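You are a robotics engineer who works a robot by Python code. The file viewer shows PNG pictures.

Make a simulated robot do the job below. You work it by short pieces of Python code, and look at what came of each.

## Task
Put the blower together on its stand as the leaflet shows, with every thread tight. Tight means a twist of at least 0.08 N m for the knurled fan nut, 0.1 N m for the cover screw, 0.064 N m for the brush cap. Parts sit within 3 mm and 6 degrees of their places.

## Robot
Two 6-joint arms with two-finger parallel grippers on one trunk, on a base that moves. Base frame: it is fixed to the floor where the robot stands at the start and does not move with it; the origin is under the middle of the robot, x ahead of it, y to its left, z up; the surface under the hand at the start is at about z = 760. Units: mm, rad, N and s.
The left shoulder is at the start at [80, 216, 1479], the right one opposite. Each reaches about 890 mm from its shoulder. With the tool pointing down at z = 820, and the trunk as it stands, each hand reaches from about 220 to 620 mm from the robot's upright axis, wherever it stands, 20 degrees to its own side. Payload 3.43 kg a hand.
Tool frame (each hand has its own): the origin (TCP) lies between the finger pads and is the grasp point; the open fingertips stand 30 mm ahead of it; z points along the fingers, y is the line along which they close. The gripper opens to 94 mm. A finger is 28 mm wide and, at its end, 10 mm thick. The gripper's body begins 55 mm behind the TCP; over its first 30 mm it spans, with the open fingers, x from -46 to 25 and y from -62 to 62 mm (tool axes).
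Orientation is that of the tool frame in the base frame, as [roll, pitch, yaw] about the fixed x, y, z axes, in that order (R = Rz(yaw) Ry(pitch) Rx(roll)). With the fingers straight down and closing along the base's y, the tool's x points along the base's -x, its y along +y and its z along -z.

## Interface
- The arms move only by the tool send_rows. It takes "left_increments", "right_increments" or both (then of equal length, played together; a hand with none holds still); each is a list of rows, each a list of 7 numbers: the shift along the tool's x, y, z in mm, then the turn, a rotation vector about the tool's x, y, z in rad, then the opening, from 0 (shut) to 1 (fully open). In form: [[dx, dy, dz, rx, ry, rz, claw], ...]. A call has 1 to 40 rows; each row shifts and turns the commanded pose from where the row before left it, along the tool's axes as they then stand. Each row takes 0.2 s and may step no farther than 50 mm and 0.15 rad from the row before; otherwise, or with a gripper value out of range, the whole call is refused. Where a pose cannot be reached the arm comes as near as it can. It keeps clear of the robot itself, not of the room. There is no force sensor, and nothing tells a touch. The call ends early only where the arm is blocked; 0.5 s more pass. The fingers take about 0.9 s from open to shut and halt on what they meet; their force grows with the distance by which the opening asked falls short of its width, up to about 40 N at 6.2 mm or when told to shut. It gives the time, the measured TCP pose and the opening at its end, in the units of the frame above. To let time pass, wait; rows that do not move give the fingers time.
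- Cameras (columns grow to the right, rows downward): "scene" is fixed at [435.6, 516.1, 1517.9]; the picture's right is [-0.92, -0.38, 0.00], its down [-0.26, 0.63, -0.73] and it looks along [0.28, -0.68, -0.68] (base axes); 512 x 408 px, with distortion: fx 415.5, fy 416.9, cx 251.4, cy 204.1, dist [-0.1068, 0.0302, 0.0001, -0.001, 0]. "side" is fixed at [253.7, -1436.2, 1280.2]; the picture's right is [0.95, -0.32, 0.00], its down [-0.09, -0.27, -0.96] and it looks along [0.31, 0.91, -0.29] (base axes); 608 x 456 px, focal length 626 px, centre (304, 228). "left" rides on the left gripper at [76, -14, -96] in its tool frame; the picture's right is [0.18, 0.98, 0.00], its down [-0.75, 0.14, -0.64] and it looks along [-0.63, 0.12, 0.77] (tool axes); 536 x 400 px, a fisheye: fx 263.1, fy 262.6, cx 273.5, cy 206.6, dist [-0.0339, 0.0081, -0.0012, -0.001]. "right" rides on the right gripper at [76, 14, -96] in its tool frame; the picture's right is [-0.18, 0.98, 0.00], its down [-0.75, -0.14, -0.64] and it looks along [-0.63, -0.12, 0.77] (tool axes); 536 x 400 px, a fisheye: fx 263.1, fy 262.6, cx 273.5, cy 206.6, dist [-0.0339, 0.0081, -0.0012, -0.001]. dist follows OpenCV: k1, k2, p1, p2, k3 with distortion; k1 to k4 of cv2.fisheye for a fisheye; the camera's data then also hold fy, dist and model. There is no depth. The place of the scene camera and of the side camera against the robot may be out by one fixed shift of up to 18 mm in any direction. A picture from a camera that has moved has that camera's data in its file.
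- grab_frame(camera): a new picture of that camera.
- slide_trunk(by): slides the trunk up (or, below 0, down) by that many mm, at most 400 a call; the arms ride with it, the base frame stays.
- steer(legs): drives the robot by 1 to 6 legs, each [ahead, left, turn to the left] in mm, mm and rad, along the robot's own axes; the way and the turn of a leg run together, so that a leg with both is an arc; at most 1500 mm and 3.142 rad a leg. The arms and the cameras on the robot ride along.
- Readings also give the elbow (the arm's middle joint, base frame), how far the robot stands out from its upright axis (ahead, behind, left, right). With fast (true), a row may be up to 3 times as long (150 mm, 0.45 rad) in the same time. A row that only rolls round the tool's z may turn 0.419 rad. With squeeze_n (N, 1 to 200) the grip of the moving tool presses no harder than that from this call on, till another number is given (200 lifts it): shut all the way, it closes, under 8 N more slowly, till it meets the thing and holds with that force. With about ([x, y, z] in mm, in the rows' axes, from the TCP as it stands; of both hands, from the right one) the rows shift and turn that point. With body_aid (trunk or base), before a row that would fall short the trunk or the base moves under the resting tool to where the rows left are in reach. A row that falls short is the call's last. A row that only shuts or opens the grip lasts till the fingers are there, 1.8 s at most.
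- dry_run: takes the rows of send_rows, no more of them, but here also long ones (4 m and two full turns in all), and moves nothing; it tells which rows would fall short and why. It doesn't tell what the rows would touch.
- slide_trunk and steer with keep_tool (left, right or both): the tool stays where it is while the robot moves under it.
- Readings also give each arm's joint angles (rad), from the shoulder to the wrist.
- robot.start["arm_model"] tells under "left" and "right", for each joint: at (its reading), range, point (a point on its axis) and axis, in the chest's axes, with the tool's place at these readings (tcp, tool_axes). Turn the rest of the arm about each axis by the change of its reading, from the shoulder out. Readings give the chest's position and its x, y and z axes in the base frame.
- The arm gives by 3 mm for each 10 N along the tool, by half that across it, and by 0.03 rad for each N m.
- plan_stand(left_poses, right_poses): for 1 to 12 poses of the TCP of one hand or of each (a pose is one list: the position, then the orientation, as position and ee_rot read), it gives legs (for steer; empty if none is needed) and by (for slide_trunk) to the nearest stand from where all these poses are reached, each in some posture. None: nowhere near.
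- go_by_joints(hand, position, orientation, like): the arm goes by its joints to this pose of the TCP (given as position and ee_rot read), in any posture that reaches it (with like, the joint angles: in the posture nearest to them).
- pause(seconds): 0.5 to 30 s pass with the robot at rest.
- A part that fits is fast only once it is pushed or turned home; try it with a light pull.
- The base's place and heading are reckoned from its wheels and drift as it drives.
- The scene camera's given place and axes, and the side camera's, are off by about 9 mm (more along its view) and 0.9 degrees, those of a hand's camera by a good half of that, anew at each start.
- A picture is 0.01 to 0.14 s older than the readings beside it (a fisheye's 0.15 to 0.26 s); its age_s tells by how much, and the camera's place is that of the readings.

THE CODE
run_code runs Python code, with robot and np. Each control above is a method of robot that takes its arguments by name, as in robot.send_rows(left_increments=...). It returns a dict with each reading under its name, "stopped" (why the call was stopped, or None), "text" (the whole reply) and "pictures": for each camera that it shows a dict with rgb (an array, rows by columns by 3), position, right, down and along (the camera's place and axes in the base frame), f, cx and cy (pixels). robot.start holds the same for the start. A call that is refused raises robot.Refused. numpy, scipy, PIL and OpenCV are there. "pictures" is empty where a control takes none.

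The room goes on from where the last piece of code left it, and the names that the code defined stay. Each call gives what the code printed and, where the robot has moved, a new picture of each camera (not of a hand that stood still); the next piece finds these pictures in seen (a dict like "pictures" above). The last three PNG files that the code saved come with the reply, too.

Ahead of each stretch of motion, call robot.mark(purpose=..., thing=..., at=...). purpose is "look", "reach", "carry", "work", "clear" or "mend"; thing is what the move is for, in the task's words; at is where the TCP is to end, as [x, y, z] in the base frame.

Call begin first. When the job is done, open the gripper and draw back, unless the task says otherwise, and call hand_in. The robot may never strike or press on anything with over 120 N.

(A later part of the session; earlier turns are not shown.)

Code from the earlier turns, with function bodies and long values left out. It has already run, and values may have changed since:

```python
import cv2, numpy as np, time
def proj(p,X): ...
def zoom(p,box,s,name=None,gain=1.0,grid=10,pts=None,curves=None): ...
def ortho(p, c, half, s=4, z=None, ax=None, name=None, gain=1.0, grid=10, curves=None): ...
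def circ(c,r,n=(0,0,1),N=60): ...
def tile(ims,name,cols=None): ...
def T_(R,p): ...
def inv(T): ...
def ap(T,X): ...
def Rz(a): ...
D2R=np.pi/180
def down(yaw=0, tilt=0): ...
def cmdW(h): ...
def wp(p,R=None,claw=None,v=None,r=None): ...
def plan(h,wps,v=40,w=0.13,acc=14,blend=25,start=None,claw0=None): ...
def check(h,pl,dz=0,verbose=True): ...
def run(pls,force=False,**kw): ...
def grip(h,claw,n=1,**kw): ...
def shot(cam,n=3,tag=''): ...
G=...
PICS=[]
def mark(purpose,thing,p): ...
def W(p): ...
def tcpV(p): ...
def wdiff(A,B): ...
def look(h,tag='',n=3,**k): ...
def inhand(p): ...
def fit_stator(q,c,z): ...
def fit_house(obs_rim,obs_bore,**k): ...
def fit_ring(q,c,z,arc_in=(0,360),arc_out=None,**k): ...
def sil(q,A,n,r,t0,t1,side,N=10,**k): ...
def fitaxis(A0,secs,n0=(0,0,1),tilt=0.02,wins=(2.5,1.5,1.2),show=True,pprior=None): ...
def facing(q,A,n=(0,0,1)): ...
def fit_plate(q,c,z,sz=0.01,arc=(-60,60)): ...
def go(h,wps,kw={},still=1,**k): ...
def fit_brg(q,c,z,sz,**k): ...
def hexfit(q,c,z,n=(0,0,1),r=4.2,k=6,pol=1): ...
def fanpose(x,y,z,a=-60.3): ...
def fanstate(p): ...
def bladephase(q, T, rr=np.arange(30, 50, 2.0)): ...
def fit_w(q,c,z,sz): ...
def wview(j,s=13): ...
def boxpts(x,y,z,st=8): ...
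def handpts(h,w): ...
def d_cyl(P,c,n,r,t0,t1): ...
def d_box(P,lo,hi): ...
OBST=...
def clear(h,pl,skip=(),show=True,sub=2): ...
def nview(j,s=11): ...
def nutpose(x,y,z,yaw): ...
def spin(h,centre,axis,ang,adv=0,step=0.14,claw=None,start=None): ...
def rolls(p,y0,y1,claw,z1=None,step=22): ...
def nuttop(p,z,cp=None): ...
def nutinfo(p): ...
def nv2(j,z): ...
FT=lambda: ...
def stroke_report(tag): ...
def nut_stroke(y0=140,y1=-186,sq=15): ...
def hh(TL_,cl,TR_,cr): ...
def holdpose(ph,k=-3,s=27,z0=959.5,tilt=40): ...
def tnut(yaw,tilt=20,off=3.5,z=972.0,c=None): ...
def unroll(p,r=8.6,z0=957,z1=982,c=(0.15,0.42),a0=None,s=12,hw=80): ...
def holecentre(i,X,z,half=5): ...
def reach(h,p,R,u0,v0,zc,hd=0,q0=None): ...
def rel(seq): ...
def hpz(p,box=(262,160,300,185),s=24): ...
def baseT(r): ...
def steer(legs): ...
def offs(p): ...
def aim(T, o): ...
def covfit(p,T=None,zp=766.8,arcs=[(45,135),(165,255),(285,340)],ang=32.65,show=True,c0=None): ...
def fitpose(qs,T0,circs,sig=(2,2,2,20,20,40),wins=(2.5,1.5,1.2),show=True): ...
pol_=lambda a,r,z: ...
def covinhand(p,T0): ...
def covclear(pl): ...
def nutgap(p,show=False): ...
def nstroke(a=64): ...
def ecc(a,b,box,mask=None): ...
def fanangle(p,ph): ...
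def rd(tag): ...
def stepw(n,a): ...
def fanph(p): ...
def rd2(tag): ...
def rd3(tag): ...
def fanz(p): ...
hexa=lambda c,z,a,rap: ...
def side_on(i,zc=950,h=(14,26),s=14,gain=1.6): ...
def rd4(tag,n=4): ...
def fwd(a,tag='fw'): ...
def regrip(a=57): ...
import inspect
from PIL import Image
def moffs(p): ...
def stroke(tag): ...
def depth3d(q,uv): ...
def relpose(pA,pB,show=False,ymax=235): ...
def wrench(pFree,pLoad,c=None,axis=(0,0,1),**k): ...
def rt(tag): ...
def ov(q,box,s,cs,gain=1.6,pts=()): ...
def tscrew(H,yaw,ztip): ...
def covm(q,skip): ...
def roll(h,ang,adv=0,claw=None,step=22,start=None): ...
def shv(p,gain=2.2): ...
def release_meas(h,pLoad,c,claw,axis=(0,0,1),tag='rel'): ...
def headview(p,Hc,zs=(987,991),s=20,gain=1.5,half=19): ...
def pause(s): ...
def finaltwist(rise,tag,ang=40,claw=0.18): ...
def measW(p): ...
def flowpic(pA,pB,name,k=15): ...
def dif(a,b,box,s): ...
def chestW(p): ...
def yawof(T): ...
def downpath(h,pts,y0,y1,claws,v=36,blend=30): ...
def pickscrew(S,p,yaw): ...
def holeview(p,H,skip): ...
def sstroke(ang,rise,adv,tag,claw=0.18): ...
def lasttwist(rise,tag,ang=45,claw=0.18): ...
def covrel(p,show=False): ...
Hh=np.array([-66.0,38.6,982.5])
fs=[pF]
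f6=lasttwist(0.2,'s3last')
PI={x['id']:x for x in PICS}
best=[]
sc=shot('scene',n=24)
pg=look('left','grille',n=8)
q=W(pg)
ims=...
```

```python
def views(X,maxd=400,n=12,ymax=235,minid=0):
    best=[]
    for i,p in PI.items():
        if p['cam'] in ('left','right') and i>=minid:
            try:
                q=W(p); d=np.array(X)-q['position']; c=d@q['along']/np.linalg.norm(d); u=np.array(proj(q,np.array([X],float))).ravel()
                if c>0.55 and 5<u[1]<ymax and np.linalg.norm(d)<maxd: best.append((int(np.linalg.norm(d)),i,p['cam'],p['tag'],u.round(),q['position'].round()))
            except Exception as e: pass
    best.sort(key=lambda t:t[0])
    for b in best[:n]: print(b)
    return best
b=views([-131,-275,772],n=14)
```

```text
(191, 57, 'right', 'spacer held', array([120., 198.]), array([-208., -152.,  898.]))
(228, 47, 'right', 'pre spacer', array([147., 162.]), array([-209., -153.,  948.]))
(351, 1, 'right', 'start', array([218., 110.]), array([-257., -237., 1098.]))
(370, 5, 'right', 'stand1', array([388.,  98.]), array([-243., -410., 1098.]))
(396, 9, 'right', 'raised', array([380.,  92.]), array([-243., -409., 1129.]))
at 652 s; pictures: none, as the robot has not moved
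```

```python
ims=[]
for i in (57,47,347,5):
    q=W(PI[i]); print(i,q['position'].round(0))
    for v in (-280,-360):
        ims.append(ortho(q,[-131,v,774],32,7,gain=1.5,grid=10))
tile(ims,'z.png',cols=4)
tile([zoom(PI[57],(70,165,160,235),11,gain=1.4,grid=0),zoom(PI[47],(95,130,185,200),11,gain=1.4,grid=0),zoom(PI[347],(380,135,470,175),11,gain=1.4,grid=0),zoom(PI[341],(420,185,510,255),11,gain=1.4,grid=0)],'z2.png',cols=2)
```

```text
57 [-208. -152.  898.]
47 [-209. -153.  948.]
347 [  78.  -87. 1128.]
5 [-243. -410. 1098.]
at 652 s; pictures: z.png, z2.png
```

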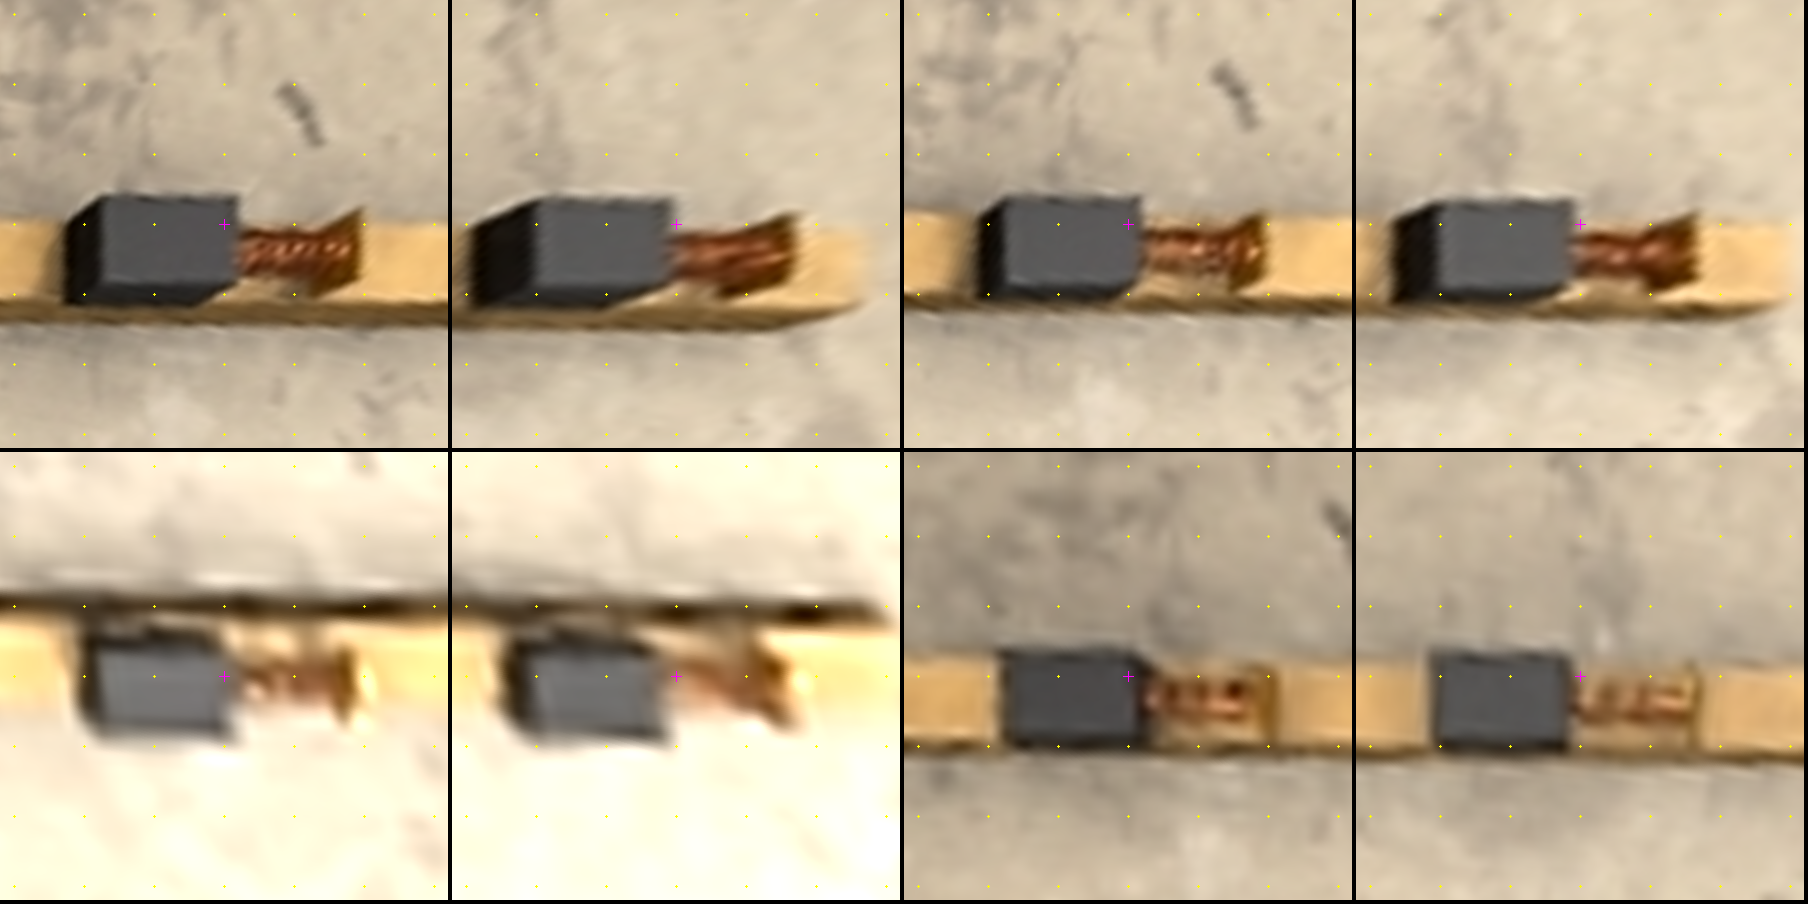

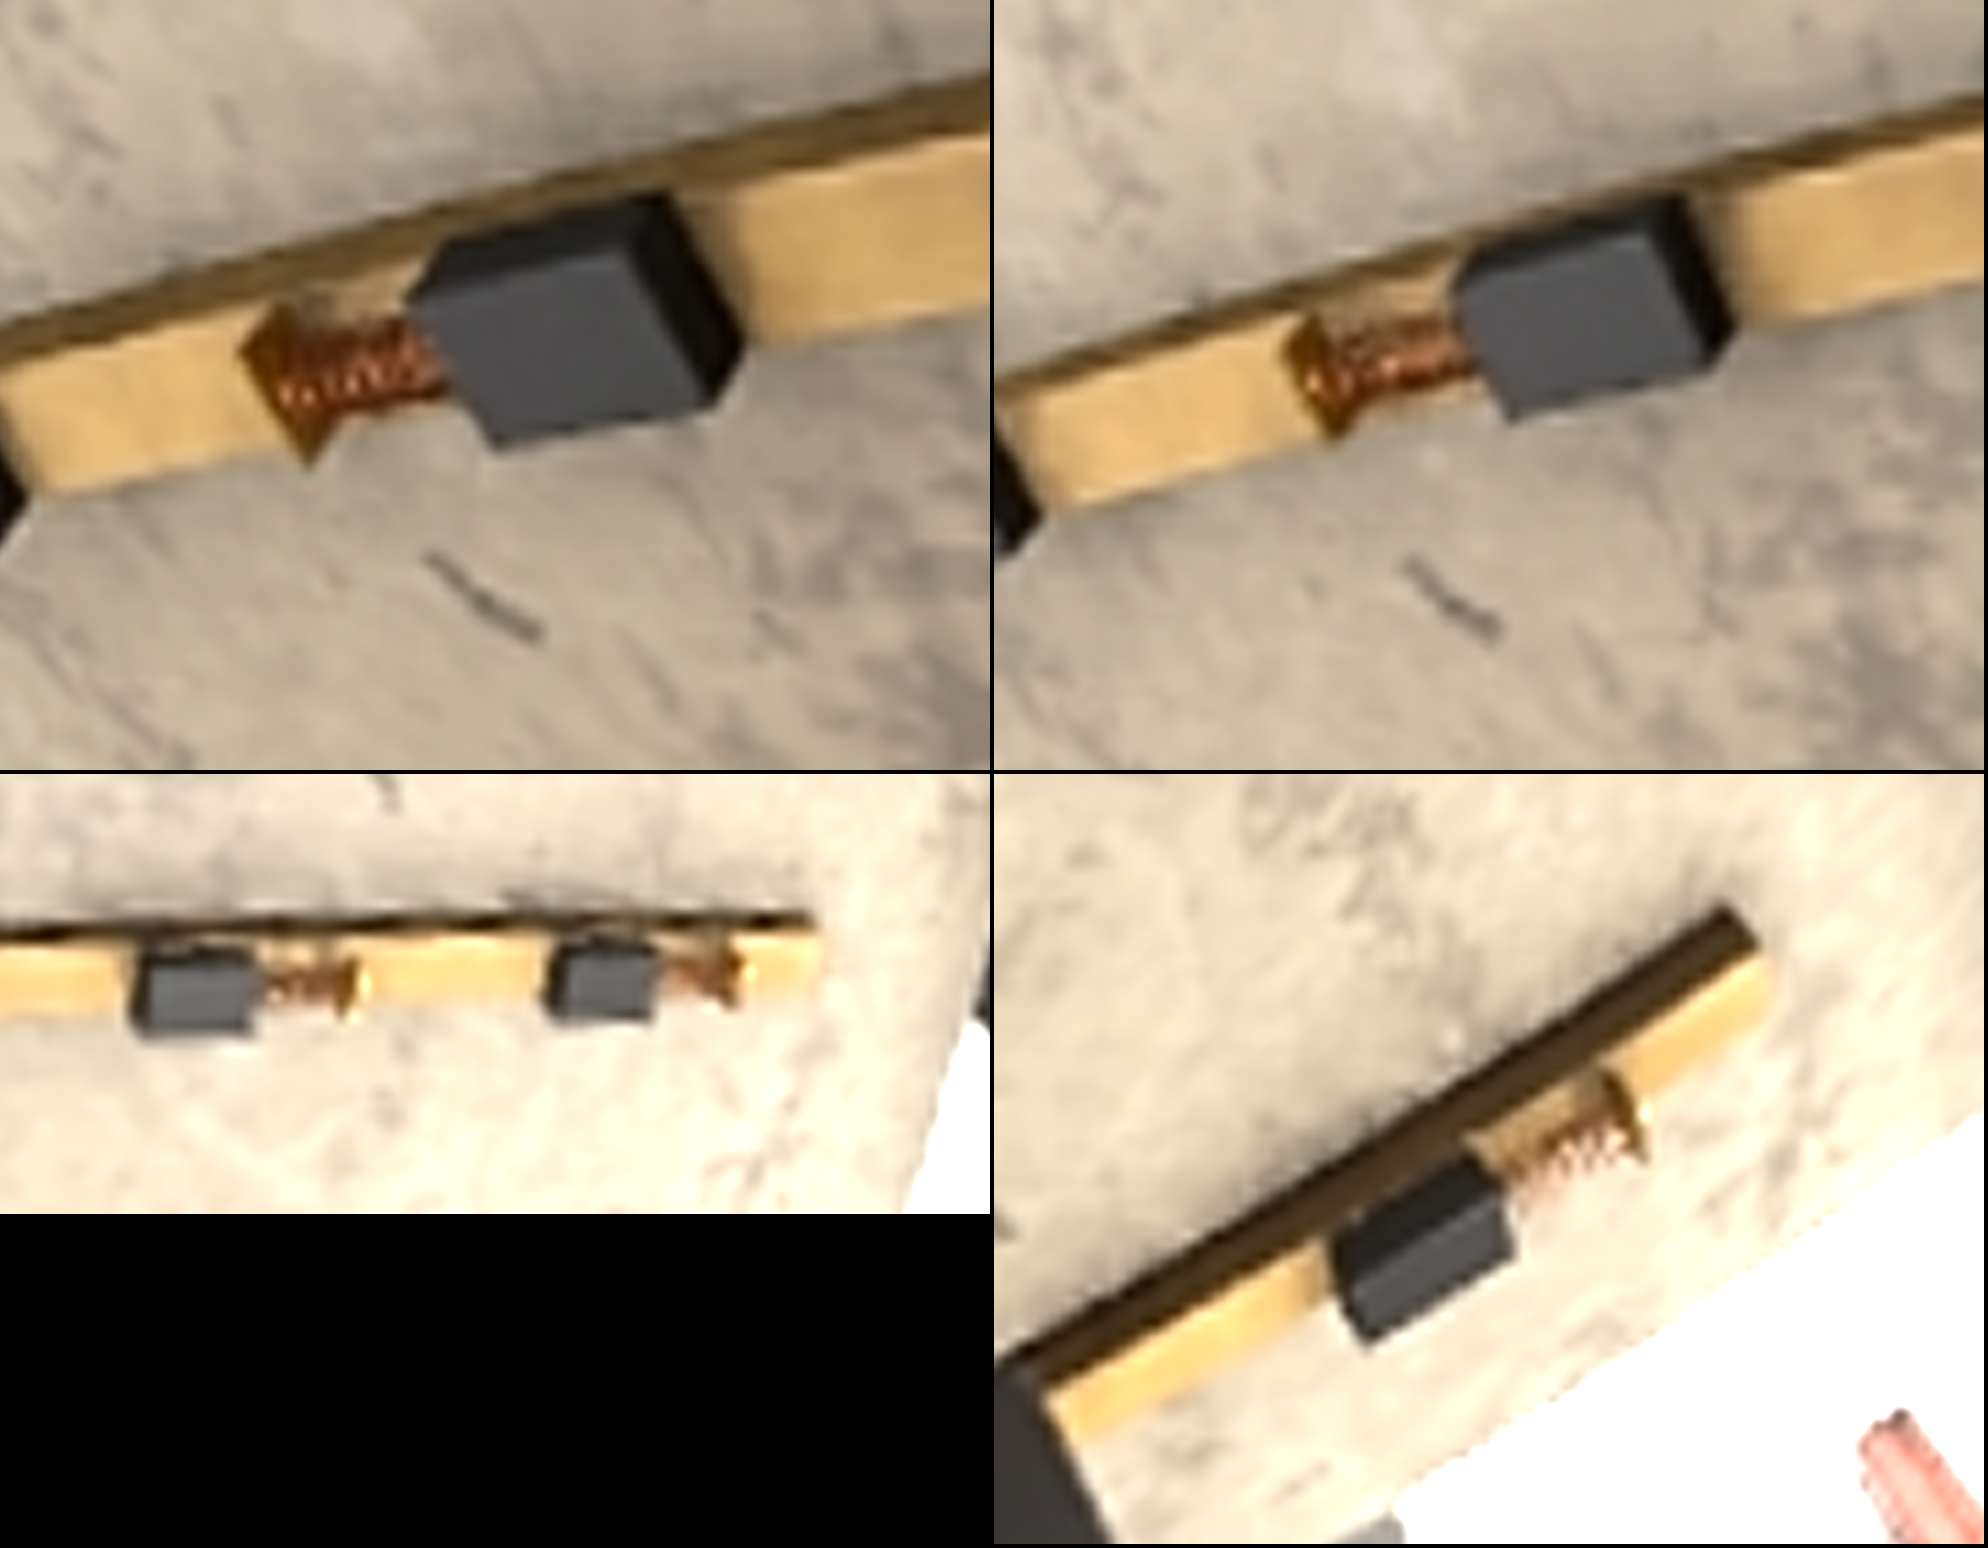

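```python
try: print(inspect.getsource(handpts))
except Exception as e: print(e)
Pn=handpts('right',20); print(Pn.shape)
for z0 in range(30,-200,-20):
    m=(Pn[:,2]<=z0)&(Pn[:,2]>z0-20)
    if m.any(): print(z0,Pn[m,0].min(),Pn[m,0].max(),Pn[m,1].min(),Pn[m,1].max())
sd_=shot('side',n=10); qs=W(sd_); Tr=tcpV(PICS[-4]) if False else measW(f6)
a=ov(qs,(220,60,340,220),10,[],gain=1.3); b=ov(qs,(220,60,340,220),10,[ap(Tr,handpts('right',17))],gain=1.3); tile([a[:,:990],b[:,:990]],'z.png')
```

```text
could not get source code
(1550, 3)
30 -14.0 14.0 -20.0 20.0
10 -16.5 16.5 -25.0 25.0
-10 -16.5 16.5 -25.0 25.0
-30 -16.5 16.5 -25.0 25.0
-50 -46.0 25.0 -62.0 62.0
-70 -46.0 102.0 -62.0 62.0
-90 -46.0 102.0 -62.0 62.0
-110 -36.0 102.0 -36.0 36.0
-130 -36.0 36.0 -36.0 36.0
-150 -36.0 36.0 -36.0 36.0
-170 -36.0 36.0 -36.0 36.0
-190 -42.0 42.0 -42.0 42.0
at 652 s; pictures: z.png
```

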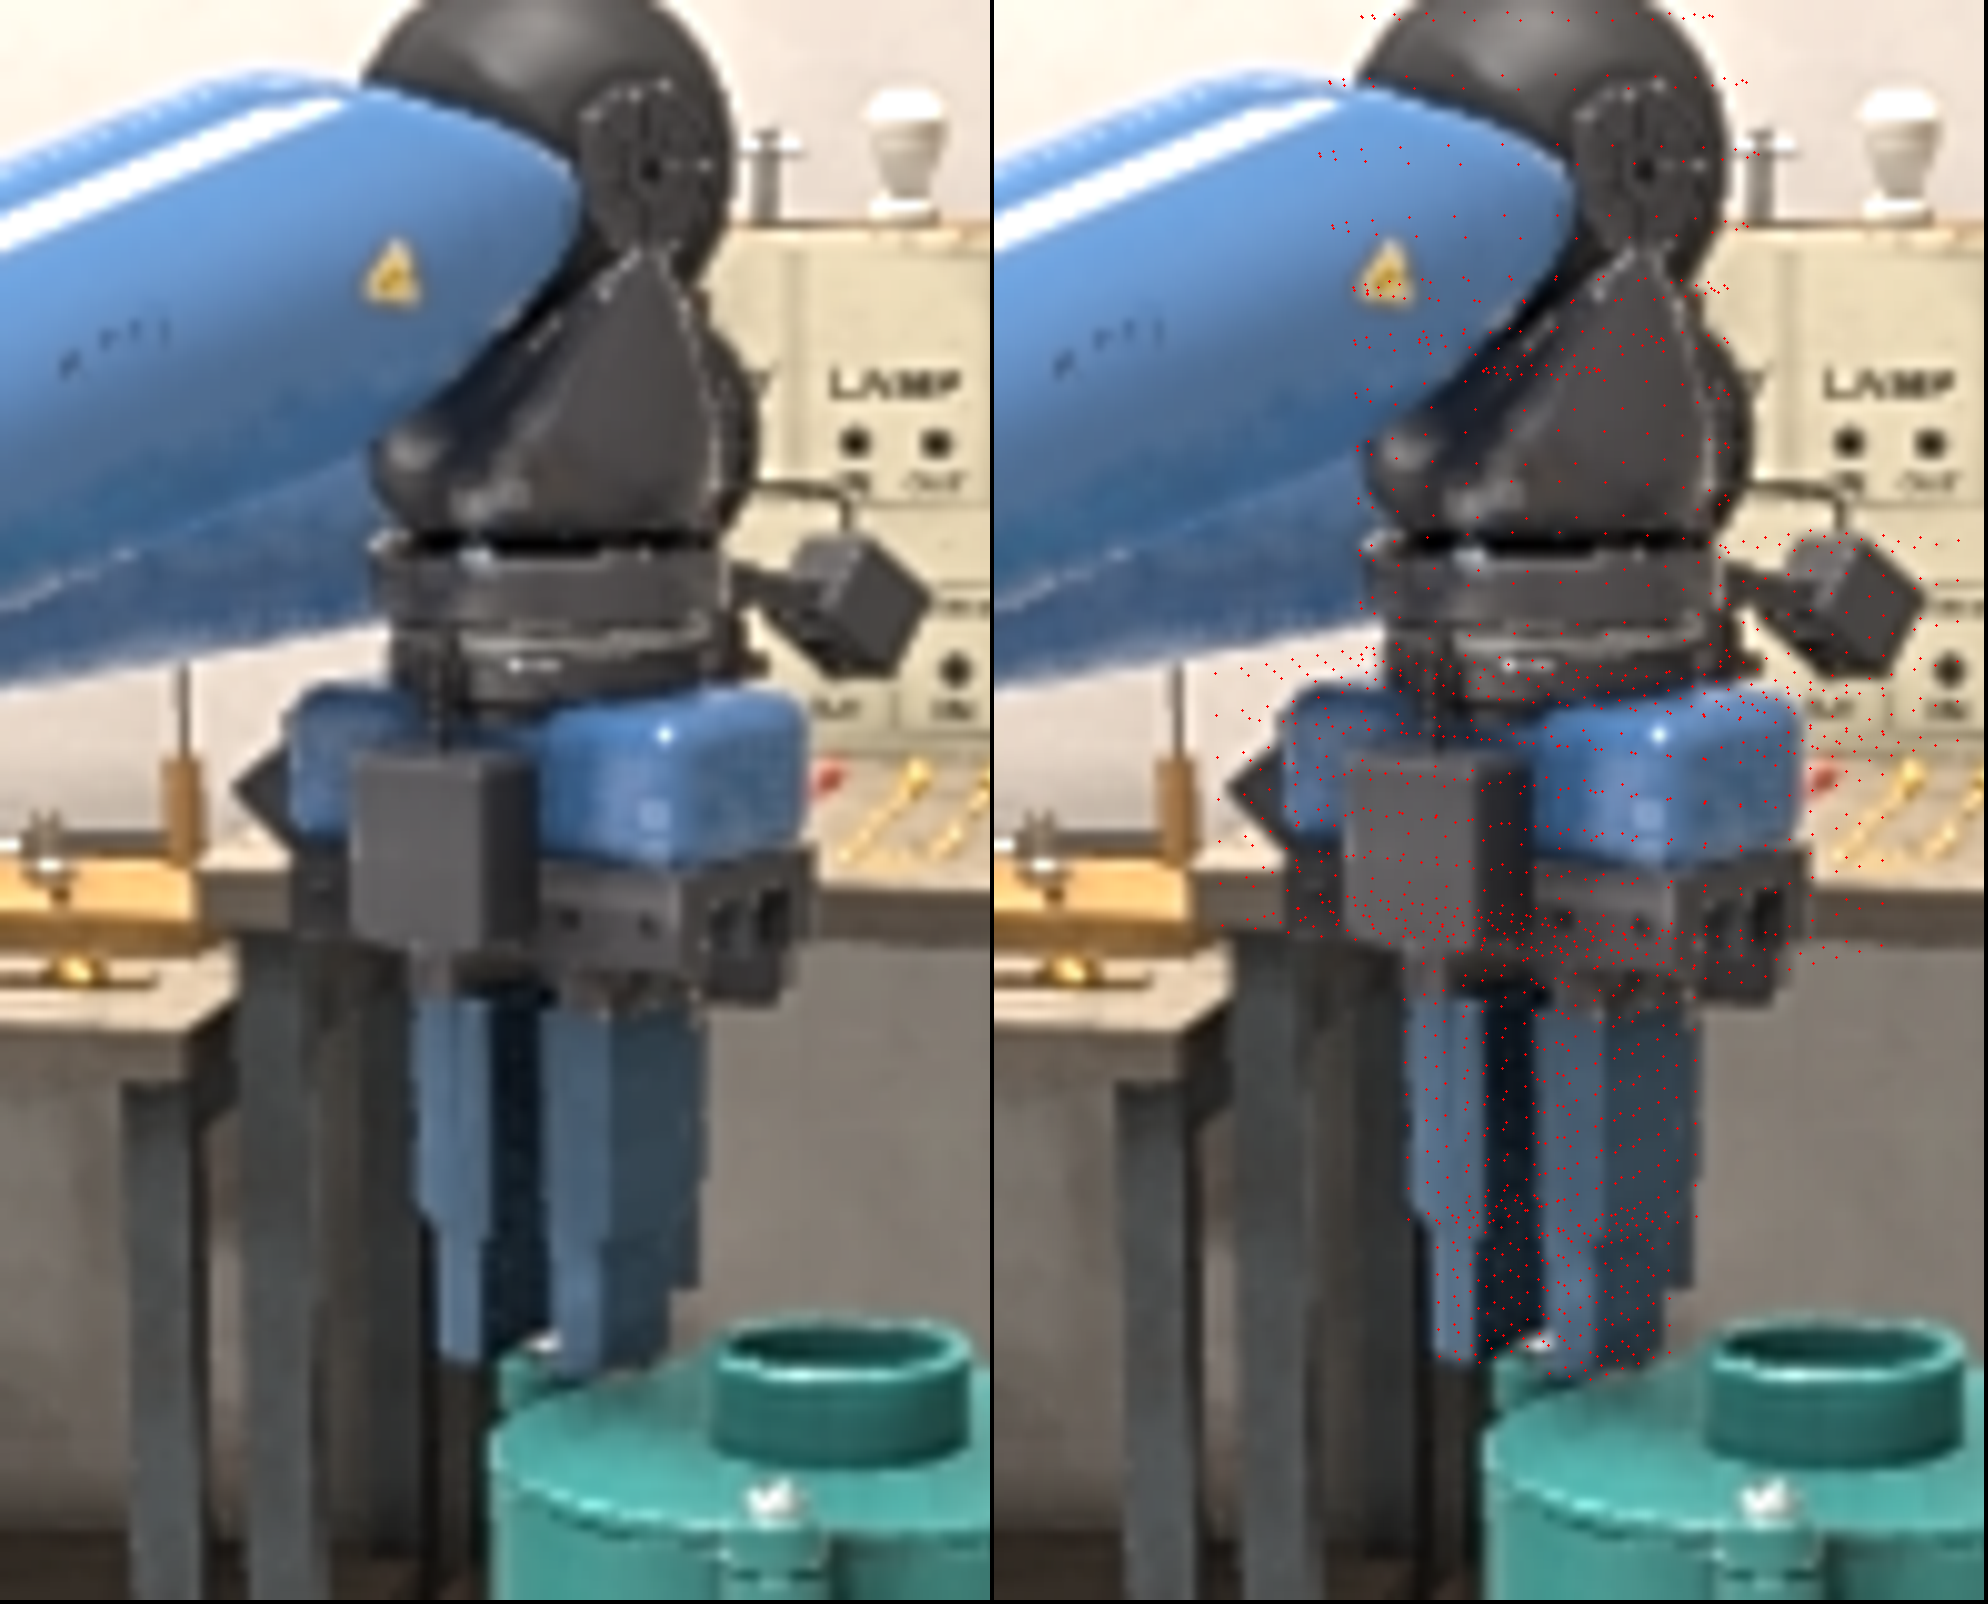

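```python
def sideR(sgn,t,roll=0):
    t=t*D2R; z=np.array([0,sgn*np.sin(t),-np.cos(t)]); x=np.array([0,sgn*np.cos(t),np.sin(t)]); return np.c_[x,np.cross(z,x),z]@Rz(roll*D2R)
def tipT(R,P): return T_(R,np.array(P,float)-R@[0,0,30])
def sols(h,T,u0,v0,zc,hd=0):
    out=[]
    for q5 in (-2.2,-1.2,0,1.2,2.2):
        for q6 in (-1.2,1.2):
            for q7 in (-1.6,1.6):
                e,m,j,q=reach(h,T[:3,3],T[:3,:3],u0,v0,zc,hd,q0=[0,0.3,0,1.2,q5,q6,q7])
                if e<0.5 and m>-0.05 and not any(np.abs(q-o[2]).max()<0.1 for o in out): out.append((m,j,q))
    return out
np.set_printoptions(precision=2)
for nm,T in [('pick1',tipT(sideR(1,68),[-133.5,-274,777])),('pick2',tipT(sideR(1,68),[-134,-351,777])),('insR',tipT(sideR(1,68),[0,-43,846])),('capR',tipT(sideR(1,90),[0,-40,841]))]:
    for zc in (1505,1400):
        print(nm,zc,sols('right',T,-450,-42,zc))
for v0 in (150,250,350):
    for zc in (1505,1400,1300):
        print('insL right',v0,zc,sols('right',tipT(sideR(-1,68),[0,43,846]),-450,v0,zc))
```

```text
pick1 1505 []
pick1 1400 [(0.01, 5, array([ 0.78,  0.08,  0.  ,  1.02, -2.33,  1.99, -2.37])), (0.01, 5, array([ 0.78,  0.08,  0.  ,  1.02,  0.81, -1.99,  0.77]))]
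pick2 1505 []
pick2 1400 [(-0.01, 5, array([ 0.92,  0.3 ,  0.  ,  0.72, -2.47,  2.01, -2.54])), (-0.01, 5, array([ 0.92,  0.29,  0.  ,  0.72,  0.67, -2.01,  0.6 ]))]
insR 1505 [(0.38, 3, array([ 0.01,  0.38,  0.  ,  0.41, -1.86,  1.31, -2.31])), (0.38, 3, array([ 0.01,  0.38,  0.  ,  0.41,  1.28, -1.31,  0.83]))]
insR 1400 [(0.51, 5, array([ 0.01,  0.09,  0.  ,  1.25, -1.95,  1.49, -1.79])), (0.51, 5, array([ 0.01,  0.09,  0.  ,  1.25,  1.19, -1.49,  1.35]))]
capR 1505 []
capR 1400 [(0.4, 5, array([ 0.05,  0.3 ,  0.  ,  0.61, -1.6 ,  1.61, -2.23])), (0.4, 5, array([ 0.05,  0.3 ,  0.  ,  0.61,  1.54, -1.61,  0.91]))]
insL right 150 1505 []
insL right 150 1400 [(0.08, 5, array([-0.72,  0.6 ,  0.  ,  0.46, -0.84, -1.93, -0.77])), (0.08, 5, array([-0.72,  0.6 ,  0.  ,  0.46,  2.3 ,  1.93,  2.37]))]
insL right 150 1300 []
insL right 250 1505 []
insL right 250 1400 [(0.08, 5, array([-0.55,  0.3 ,  0.  ,  0.97, -1.  , -1.93, -1.05])), (0.08, 5, array([-0.55,  0.3 ,  0.  ,  0.96,  2.14,  1.93,  2.09]))]
insL right 250 1300 []
insL right 350 1505 []
insL right 350 1400 [(0.24, 5, array([-0.33,  0.16,  0.  ,  1.17, -1.11, -1.77, -1.21])), (0.24, 5, array([-0.33,  0.16,  0.  ,  1.17,  2.03,  1.77,  1.93]))]
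insL right 350 1300 [(0.1, 5, array([-0.33,  0.1 ,  0.  ,  1.56, -1.19, -1.91, -1.53])), (0.1, 5, array([-0.33,  0.1 ,  0.  ,  1.56,  1.95,  1.91,  1.61]))]
at 652 s; pictures: none, as the robot has not moved
```

```python
def campts(h):
    s=1 if h=='right' else -1
    c=np.array([76,14*s,-96.]); r=np.array([-0.18*s,0.98,0]); d=np.array([-0.75,-0.14*s,-0.64]); a=np.array([-0.63,-0.12*s,0.77]); g=np.linspace(-1,1,6)
    return np.array([c+13*x*r+13*y*d+a*(-12+13*z) for x in g for y in g for z in g])
def handpts2(h,op):
    P=handpts(h,op); keep=~((P[:,0]>43)&(P[:,2]<-50)); P=P[keep]
    P=P[~((P[:,0]<-26)&(np.abs(P[:,1])>20)&(P[:,2]>-100))]
    return np.vstack([P,campts(h)])
def clr(h,T,op=20,names=('bench','volute','bosses','outlet','barrel','stand','leaflet','wall','block')):
    X=ap(T,handpts2(h,op)); return {k:round(float(OBST[k](X).min()),1) for k in names if OBST[k](X).min()<25}
for t in (55,60,65,70):
    print('t',t)
    zt=763+14*np.sin(t*D2R); dz=zt-771.3
    print('  pick',clr('right',tipT(sideR(1,t),[-133.5,-274,zt])))
    print('  insR',clr('right',tipT(sideR(1,t),[0,-42,841+dz])),' insL',clr('right',tipT(sideR(-1,t),[0,42,841+dz])))
    for zc in (1400,1430,1460):
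        f=lambda s:[o[0] for o in s if o[2][5]<0]
        print('   zc',zc,'pick1',f(sols('right',tipT(sideR(1,t),[-133.5,-274,zt]),-450,-42,zc)),'pick2',f(sols('right',tipT(sideR(1,t),[-134,-351,zt]),-450,-42,zc)),
          'insL',[f(sols('right',tipT(sideR(-1,t),[0,43,841+dz]),-450,v0,zc)) for v0 in (200,300)])
```

```text
t 55
  pick {'bench': 2.9}
  insR {'volute': 22.8, 'bosses': 11.4, 'barrel': 1.7, 'stand': 12.8}  insL {'volute': 22.1, 'outlet': 5.2, 'barrel': 0.9, 'stand': 12.2}
   zc 1400 pick1 [0.08] pick2 [0.01] insL [[0.06], [0.18]]
   zc 1430 pick1 [0.16] pick2 [0.11] insL [[0.14], [0.25]]
   zc 1460 pick1 [0.26] pick2 [0.24] insL [[0.24], [0.32]]
t 60
  pick {'bench': 2.9}
  insR {'bosses': 16.8, 'barrel': 2.7, 'stand': 12.1}  insL {'outlet': 6.8, 'barrel': 1.9, 'stand': 11.5}
   zc 1400 pick1 [0.05] pick2 [-0.01] insL [[0.05], [0.17]]
   zc 1430 pick1 [0.14] pick2 [0.11] insL [[0.14], [0.23]]
   zc 1460 pick1 [0.24] pick2 [0.3] insL [[0.26], [0.31]]
t 65
  pick {'bench': 2.9}
  insR {'barrel': 3.8, 'stand': 11.3}  insL {'outlet': 4.6, 'barrel': 3.0, 'stand': 10.9}
   zc 1400 pick1 [0.03] pick2 [-0.01] insL [[0.05], [0.16]]
   zc 1430 pick1 [0.12] pick2 [0.15] insL [[0.14], [0.22]]
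   zc 1460 pick1 [0.25] pick2 [] insL [[], [0.3]]
t 70
  pick {'bench': 2.9}
  insR {'barrel': 4.8, 'stand': 10.7}  insL {'outlet': 3.9, 'barrel': 4.1, 'stand': 10.2}
   zc 1400 pick1 [0.01] pick2 [0.01] insL [[0.05], [0.14]]
   zc 1430 pick1 [0.12] pick2 [] insL [[], [0.21]]
   zc 1460 pick1 [] pick2 [] insL [[], [0.3]]
at 652 s; pictures: none, as the robot has not moved
```

```python
GR=np.array([-116.2,443.3,774.5])
T=cmdW('right'); P=T[:3,3].copy(); R=T[:3,:3]
RB=sideR(1,60); B1=np.array([-133.5,-274.0,775.1]); Tpre=tipT(RB,B1+[0,-14,95])
pr=plan('right',[wp(P+[0,0,22],R,0.18,v=12),wp([-60,-50,1020],down(-105,-12),0.2),wp([-100,-200,985],down(-95,-40),0.25),wp(Tpre[:3,3],RB,0.28)],v=36,blend=40)
check('right',pr); clear('right',pr)
X=np.vstack([ap(A,handpts2('right',20)) for A,_ in pr]); m=(np.hypot(X[:,0],X[:,1])<40); print('lowest over inlet',X[m,2].min() if m.any() else None); m=(np.hypot(X[:,0],X[:,1])<95); print('lowest over cover',X[m,2].min())
pl=plan('left',[wp([GR[0]+0.5,GR[1]-2.5,813],down(0),0.8)],v=25); check('left',pl)
print(len(pr),len(pl))
```

```text
right rows 16 worst margin,joint,row (np.float64(0.061), 5, 15) err 0.0 end q [ 0.78  0.05  0.    1.12  0.72 -1.95  0.78]
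right clearance {'volute': (17.2, 5), 'bosses': (24.1, 0), 'outlet': (25.2, 0)}
lowest over inlet 1003.2077581995778
lowest over cover 984.1454901011886
left rows 6 worst margin,joint,row (np.float64(0.402), 5, 0) err 0.0 end q [ 0.81  0.11  0.    1.16 -0.   -1.26 -0.81]
16 6
at 652 s; pictures: none, as the robot has not moved
```

```python
mark('reach','grille',[GR[0],GR[1],793])
n=len(pr); run({'right':pr,'left':[(cmdW('left'),0.85)]*(n-len(pl)-4)+pl+[pl[-1]]*4})
p=look('left','grh',n=4); pB=look('right','brpre',n=6)
GRM=[(np.array([0,0,0.]),29.2,[(-60,60)],1,None),(np.array([0,0,0.]),22.2,[(0,360)],-1,None)]
q=W(p); Image.fromarray(ortho(q,GR,36,14,gain=2.4,grid=10,curves=[circ(GR,29.2),circ(GR,22.2)])).save('z.png')
```

```text
pic 414 left n 180 rms 0.06 sd [0.07 0.07 0.07] tcp [-116.37  444.6   817.44] vis-meas [-1.7  1.1  0.6  0.7 -1.3 -3.2] vis-cmd [-0.7  3.8  4.4  6.6  2.1  0.9]
pic 415 right n 237 rms 0.06 sd [0.1  0.07 0.11] tcp [-135.42 -315.21  877.4 ] vis-meas [-0.   0.6 -0.4 -0.1  0.5  0. ] vis-cmd [-1.9 -1.2 -7.7  3.  -0.3  6.4]
at 656 s; pictures: scene, right, left, side, z.png
```

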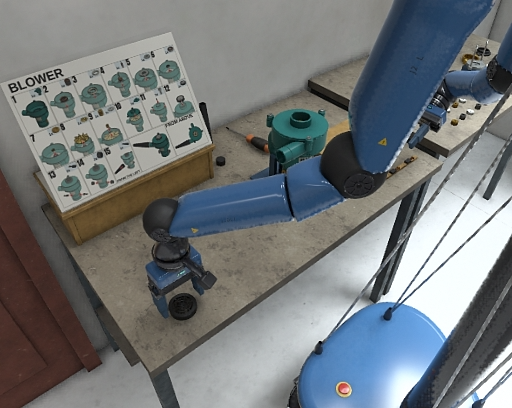

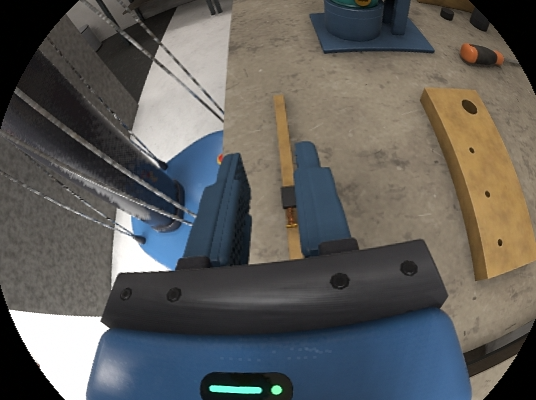

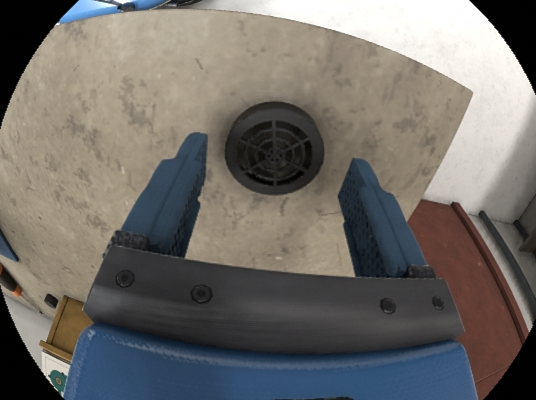

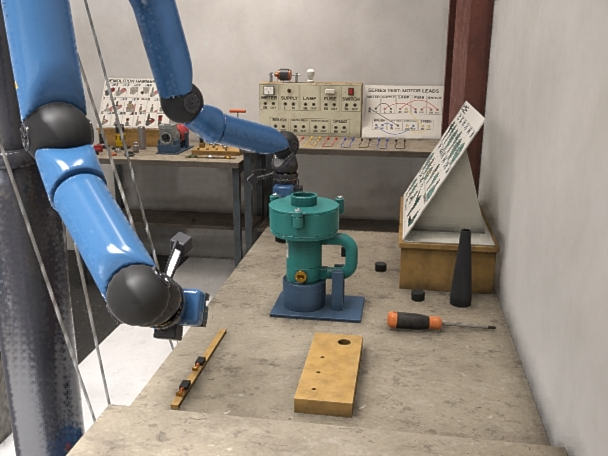

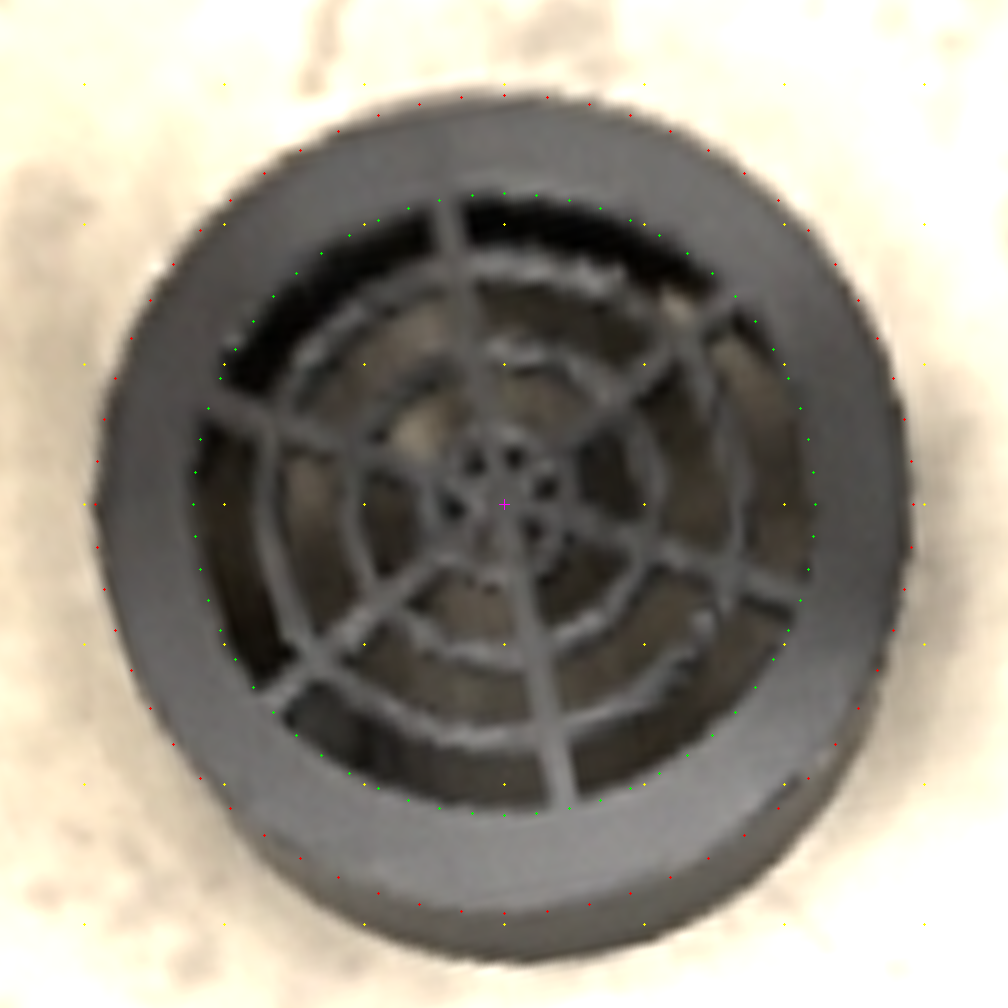

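```python
o=offs(p); Tg=aim(T_(down(0),[GR[0]+0.1,GR[1],793.2]),o)
go('left',[wp(Tg[:3,3],Tg[:3,:3],0.74)],v=10,still=1)
grip('left',0,1,squeeze_n=200); pg=look('left','grg',n=4); print('w',G['r']['left_grip_width'])
GIH0=inv(tcpV(pg))@T_(Rz(11.5*D2R),GR); print(GIH0.round(3))
Th=aim(T_(np.eye(3),[-0.3,0.2,996+14.4+5])@inv(GIH0),np.array([-1.5,2.5,3,4,2,0])); print(Th[:3,3],yawof(Th))
pl=plan('left',[wp(Tg[:3,3]+[0,0,20],Tg[:3,:3],0,v=14),wp([30,230,950],down(-5),0),wp([30,110,1032],down(-9),0),wp(Th[:3,3]+[2,6,4],Th[:3,:3],0),wp(Th[:3,3],Th[:3,:3],0,v=8)],v=38,blend=30)
check('left',pl); clear('left',pl)
print([ap(A@GIH0,[0,0,-14.4]).round(0) for A,_ in pl[-10:]])
```

```text
pic 416 left n 146 rms 0.06 sd [0.07 0.06 0.06] tcp [-116.02  443.79  792.86] vis-meas [-0.5  0.5  0.3  1.4  0.4 -1.2] vis-cmd [-0.6  4.3  4.1  6.7 -1.1  1.8]
w 58.1
[[-0.98  0.2  -0.    0.24]
 [ 0.2   0.98  0.   -0.49]
 [ 0.   -0.   -1.   18.36]
 [ 0.    0.    0.    1.  ]]
[   1.47   -1.85 1030.76] -11.449326573247882
left rows 19 worst margin,joint,row (np.float64(0.055), 5, 14) err 0.0 end q [-0.44  0.18  0.    1.76  0.   -1.94  0.24]
left clearance {'bench': (6.2, 0), 'volute': (30.9, 14)}
[array([ 24., 234., 914.]), array([ 30., 205., 934.]), array([ 30., 174., 955.]), array([ 30., 143., 977.]), array([ 28., 111., 994.]), array([  21.,   76., 1000.]), array([  12.,   40., 1001.]), array([   6.,   15., 1002.]), array([   3.,    3., 1001.]), array([  1.,  -2., 998.])]
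at 659 s; pictures: scene, left, side
```

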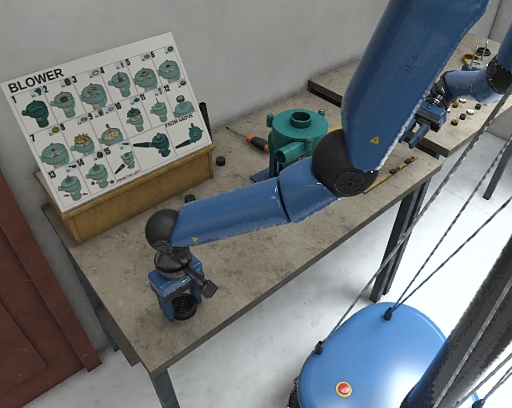

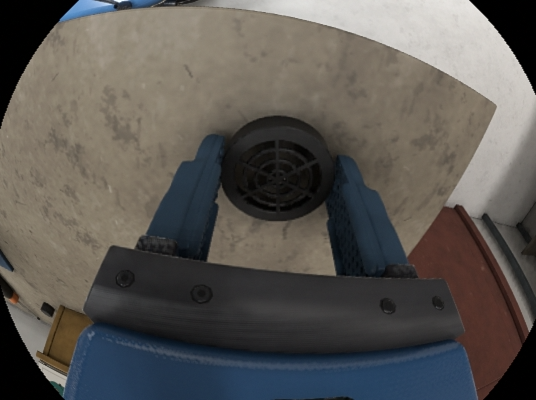

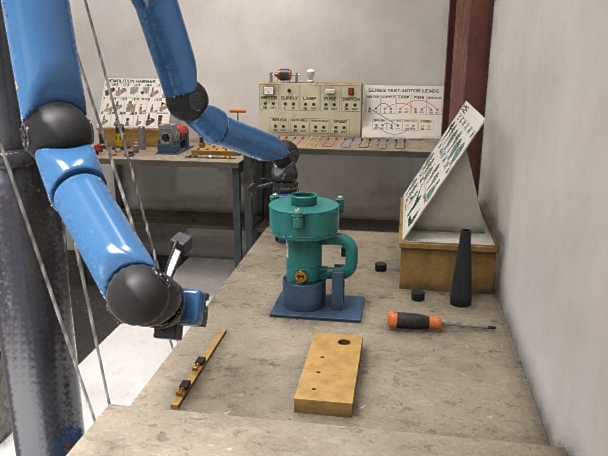

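```python
Th=aim(T_(np.eye(3),[-0.3,0.2,996+14.4+5])@inv(GIH0),np.array([-2,1.5,1,3,1,0]))
pl=plan('left',[wp(Tg[:3,3]+[0,0,20],Tg[:3,:3],0,v=14),wp([30,230,950],down(-5),0),wp([30,110,1034],down(-9),0),wp(Th[:3,3]+[2,6,3],Th[:3,:3],0),wp(Th[:3,3],Th[:3,:3],0,v=8)],v=38,blend=30)
mark('carry','grille',Th[:3,3]-[0,0,17])
run({'left':pl+[pl[-1]]*3})
p=look('left','grov',n=6); q=W(p); print(G['r']['left_grip_width'])
GI,E=fitpose(inhand(p),GIH0,[(np.array([0,0,0.]),22.2,[(0,360)],-1,None)],sig=(2,2,0.3,3,3,1),wins=(2,1.5,1.2))
Tgr=tcpV(p)@GIH0; print(Tgr.round(3))
tile([ov(q,(190,70,370,250),5,[],gain=1.8),ov(q,(190,70,370,250),5,[circ([-0.3,0.2,976.4],26,N=60),circ([-0.3,0.2,976.4],67.8,N=120),ap(Tgr,circ([0,0,0],29.3)),ap(Tgr,circ([0,0,0],22.2)),ap(Tgr,circ([0,0,-14.4],29.3))],gain=1.8)],'z.png')
```

```text
pic 417 left n 363 rms 0.06 sd [0.09 0.1  0.05] tcp [   2.17    2.22 1033.85] vis-meas [-0.1  0.5 -0.9  1.1 -2.  -2.2] vis-cmd [0.2 3.1 1.1 5.1 4.4 1.7]
57.4
pose [-1.13  0.1  18.75] dx [ 1.46  0.31 -0.38 -0.19  0.14  0.  ] sd [0.15 0.07 0.26 2.98 2.99 1.  ] [(10, 0.51)]
[[   1.     -0.      0.      1.84]
 [   0.      1.     -0.      1.81]
 [  -0.      0.      1.   1015.49]
 [   0.      0.      0.      1.  ]]
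at 663 s; pictures: scene, left, side, z.png
```

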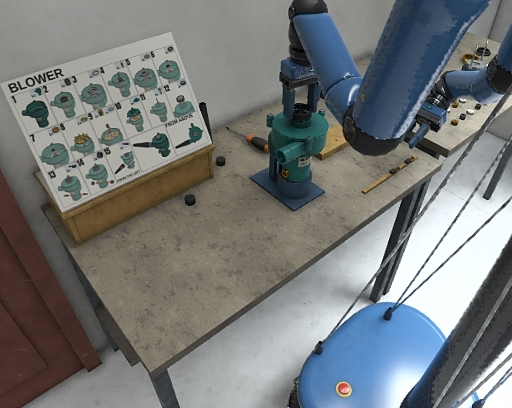

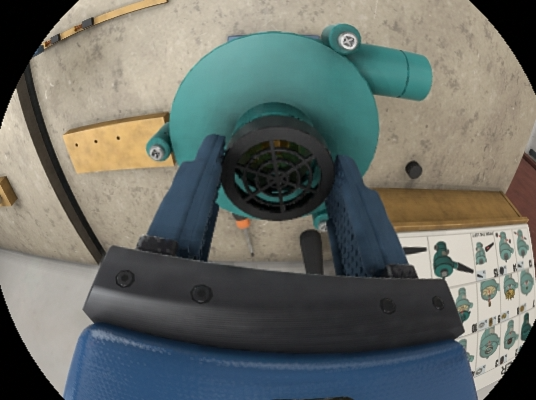

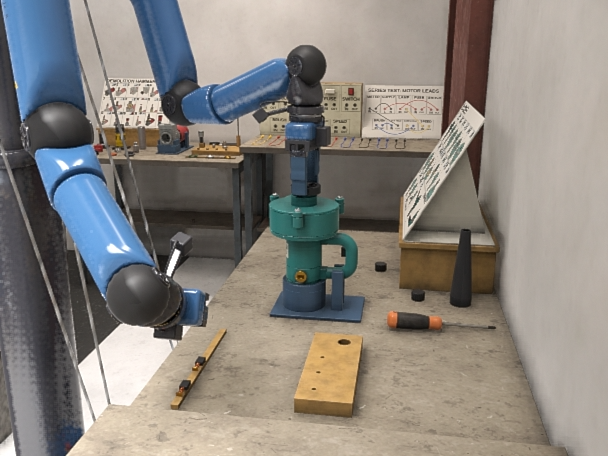

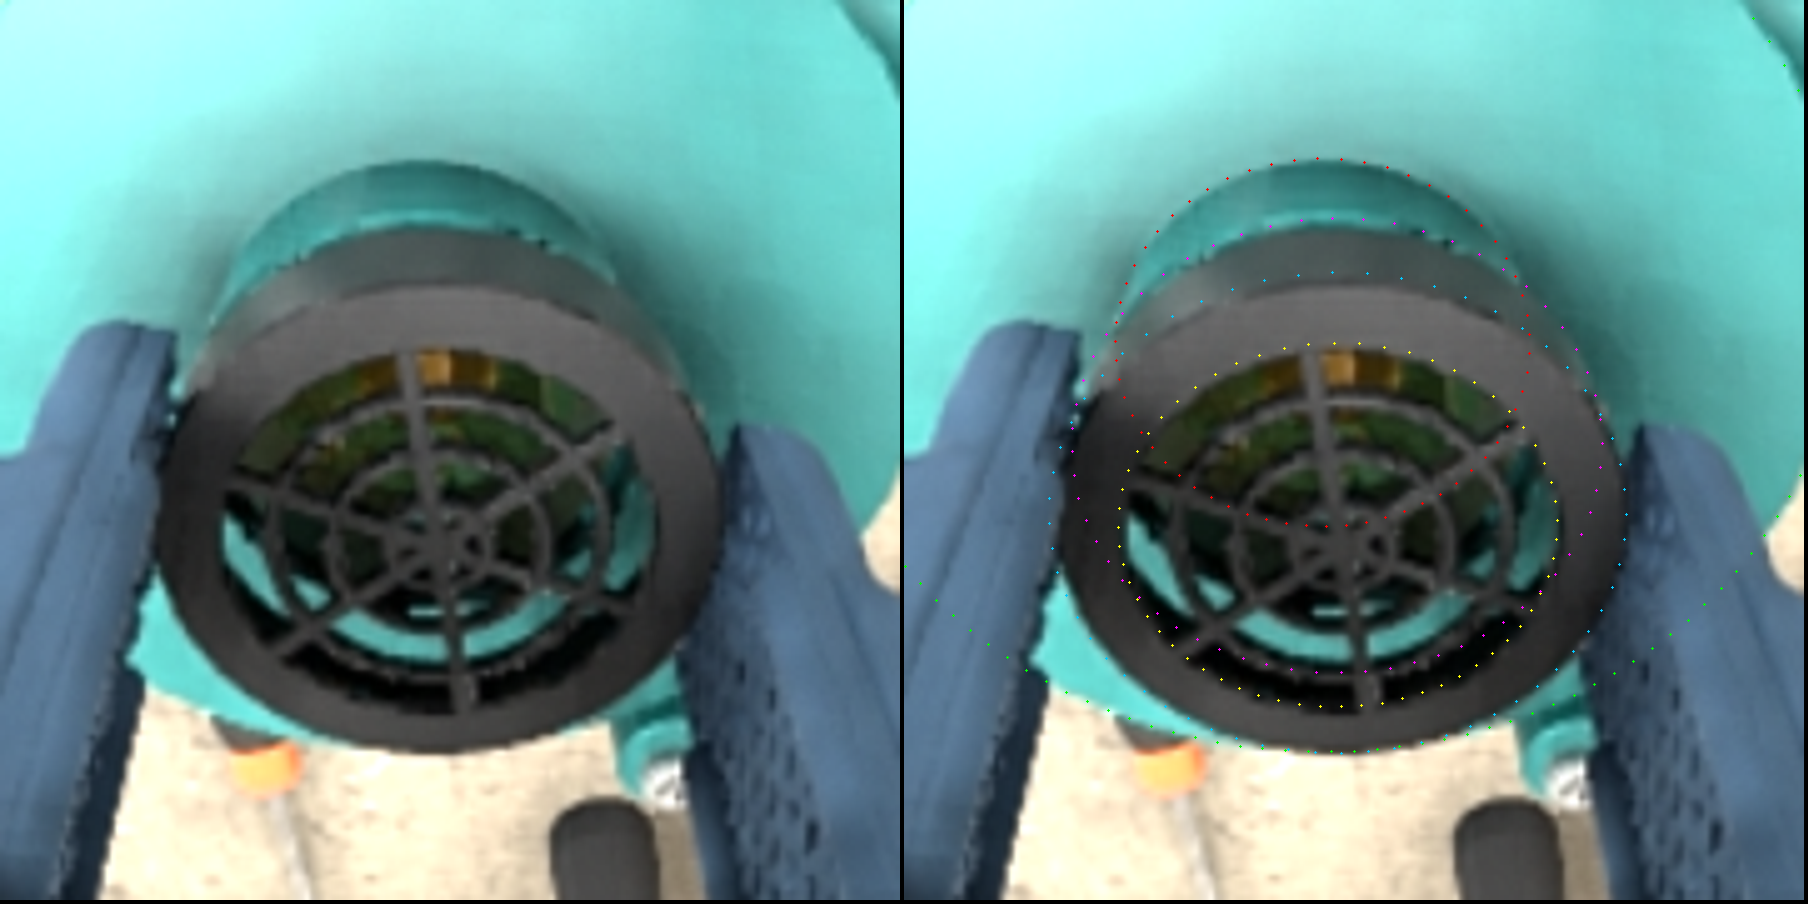

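```python
GI=GIH0.copy(); GI[:3,3]=[-0.9,0,18.5]
o=offs(p); Ta=aim(T_(np.eye(3),[-0.25,0.2,996+14.4+1.5])@inv(GI),o)
go('left',[wp(Ta[:3,3],Ta[:3,:3],0)],v=3,still=3)
p=look('left','grov2',n=6); q=W(p); Tgr=tcpV(p)@GI; print(Tgr[:3,3].round(2),wdiff(Tgr,np.eye(4))[3:].round(1))
def grv(q,Tgr): return [ov(q,(205,85,350,235),6,[],gain=1.8),ov(q,(205,85,350,235),6,[circ([-0.3,0.2,976.4],26,N=60),ap(Tgr,circ([0,0,0],29.2)),ap(Tgr,circ([0,0,0],22.2)),ap(Tgr,circ([0,0,-14.4],29.2))],gain=1.8)]
tile(grv(q,Tgr),'z.png')
```

```text
pic 418 left n 355 rms 0.06 sd [0.09 0.09 0.05] tcp [  -1.08    0.34 1030.26] vis-meas [ 0.6  1.4  0.7  1.2 -1.   0.3] vis-cmd [0.3 3.  1.  7.2 7.8 3. ]
[  -0.2     0.19 1011.76] [2.1 3.4 1.3]
at 664 s; pictures: scene, left, side, z.png
```

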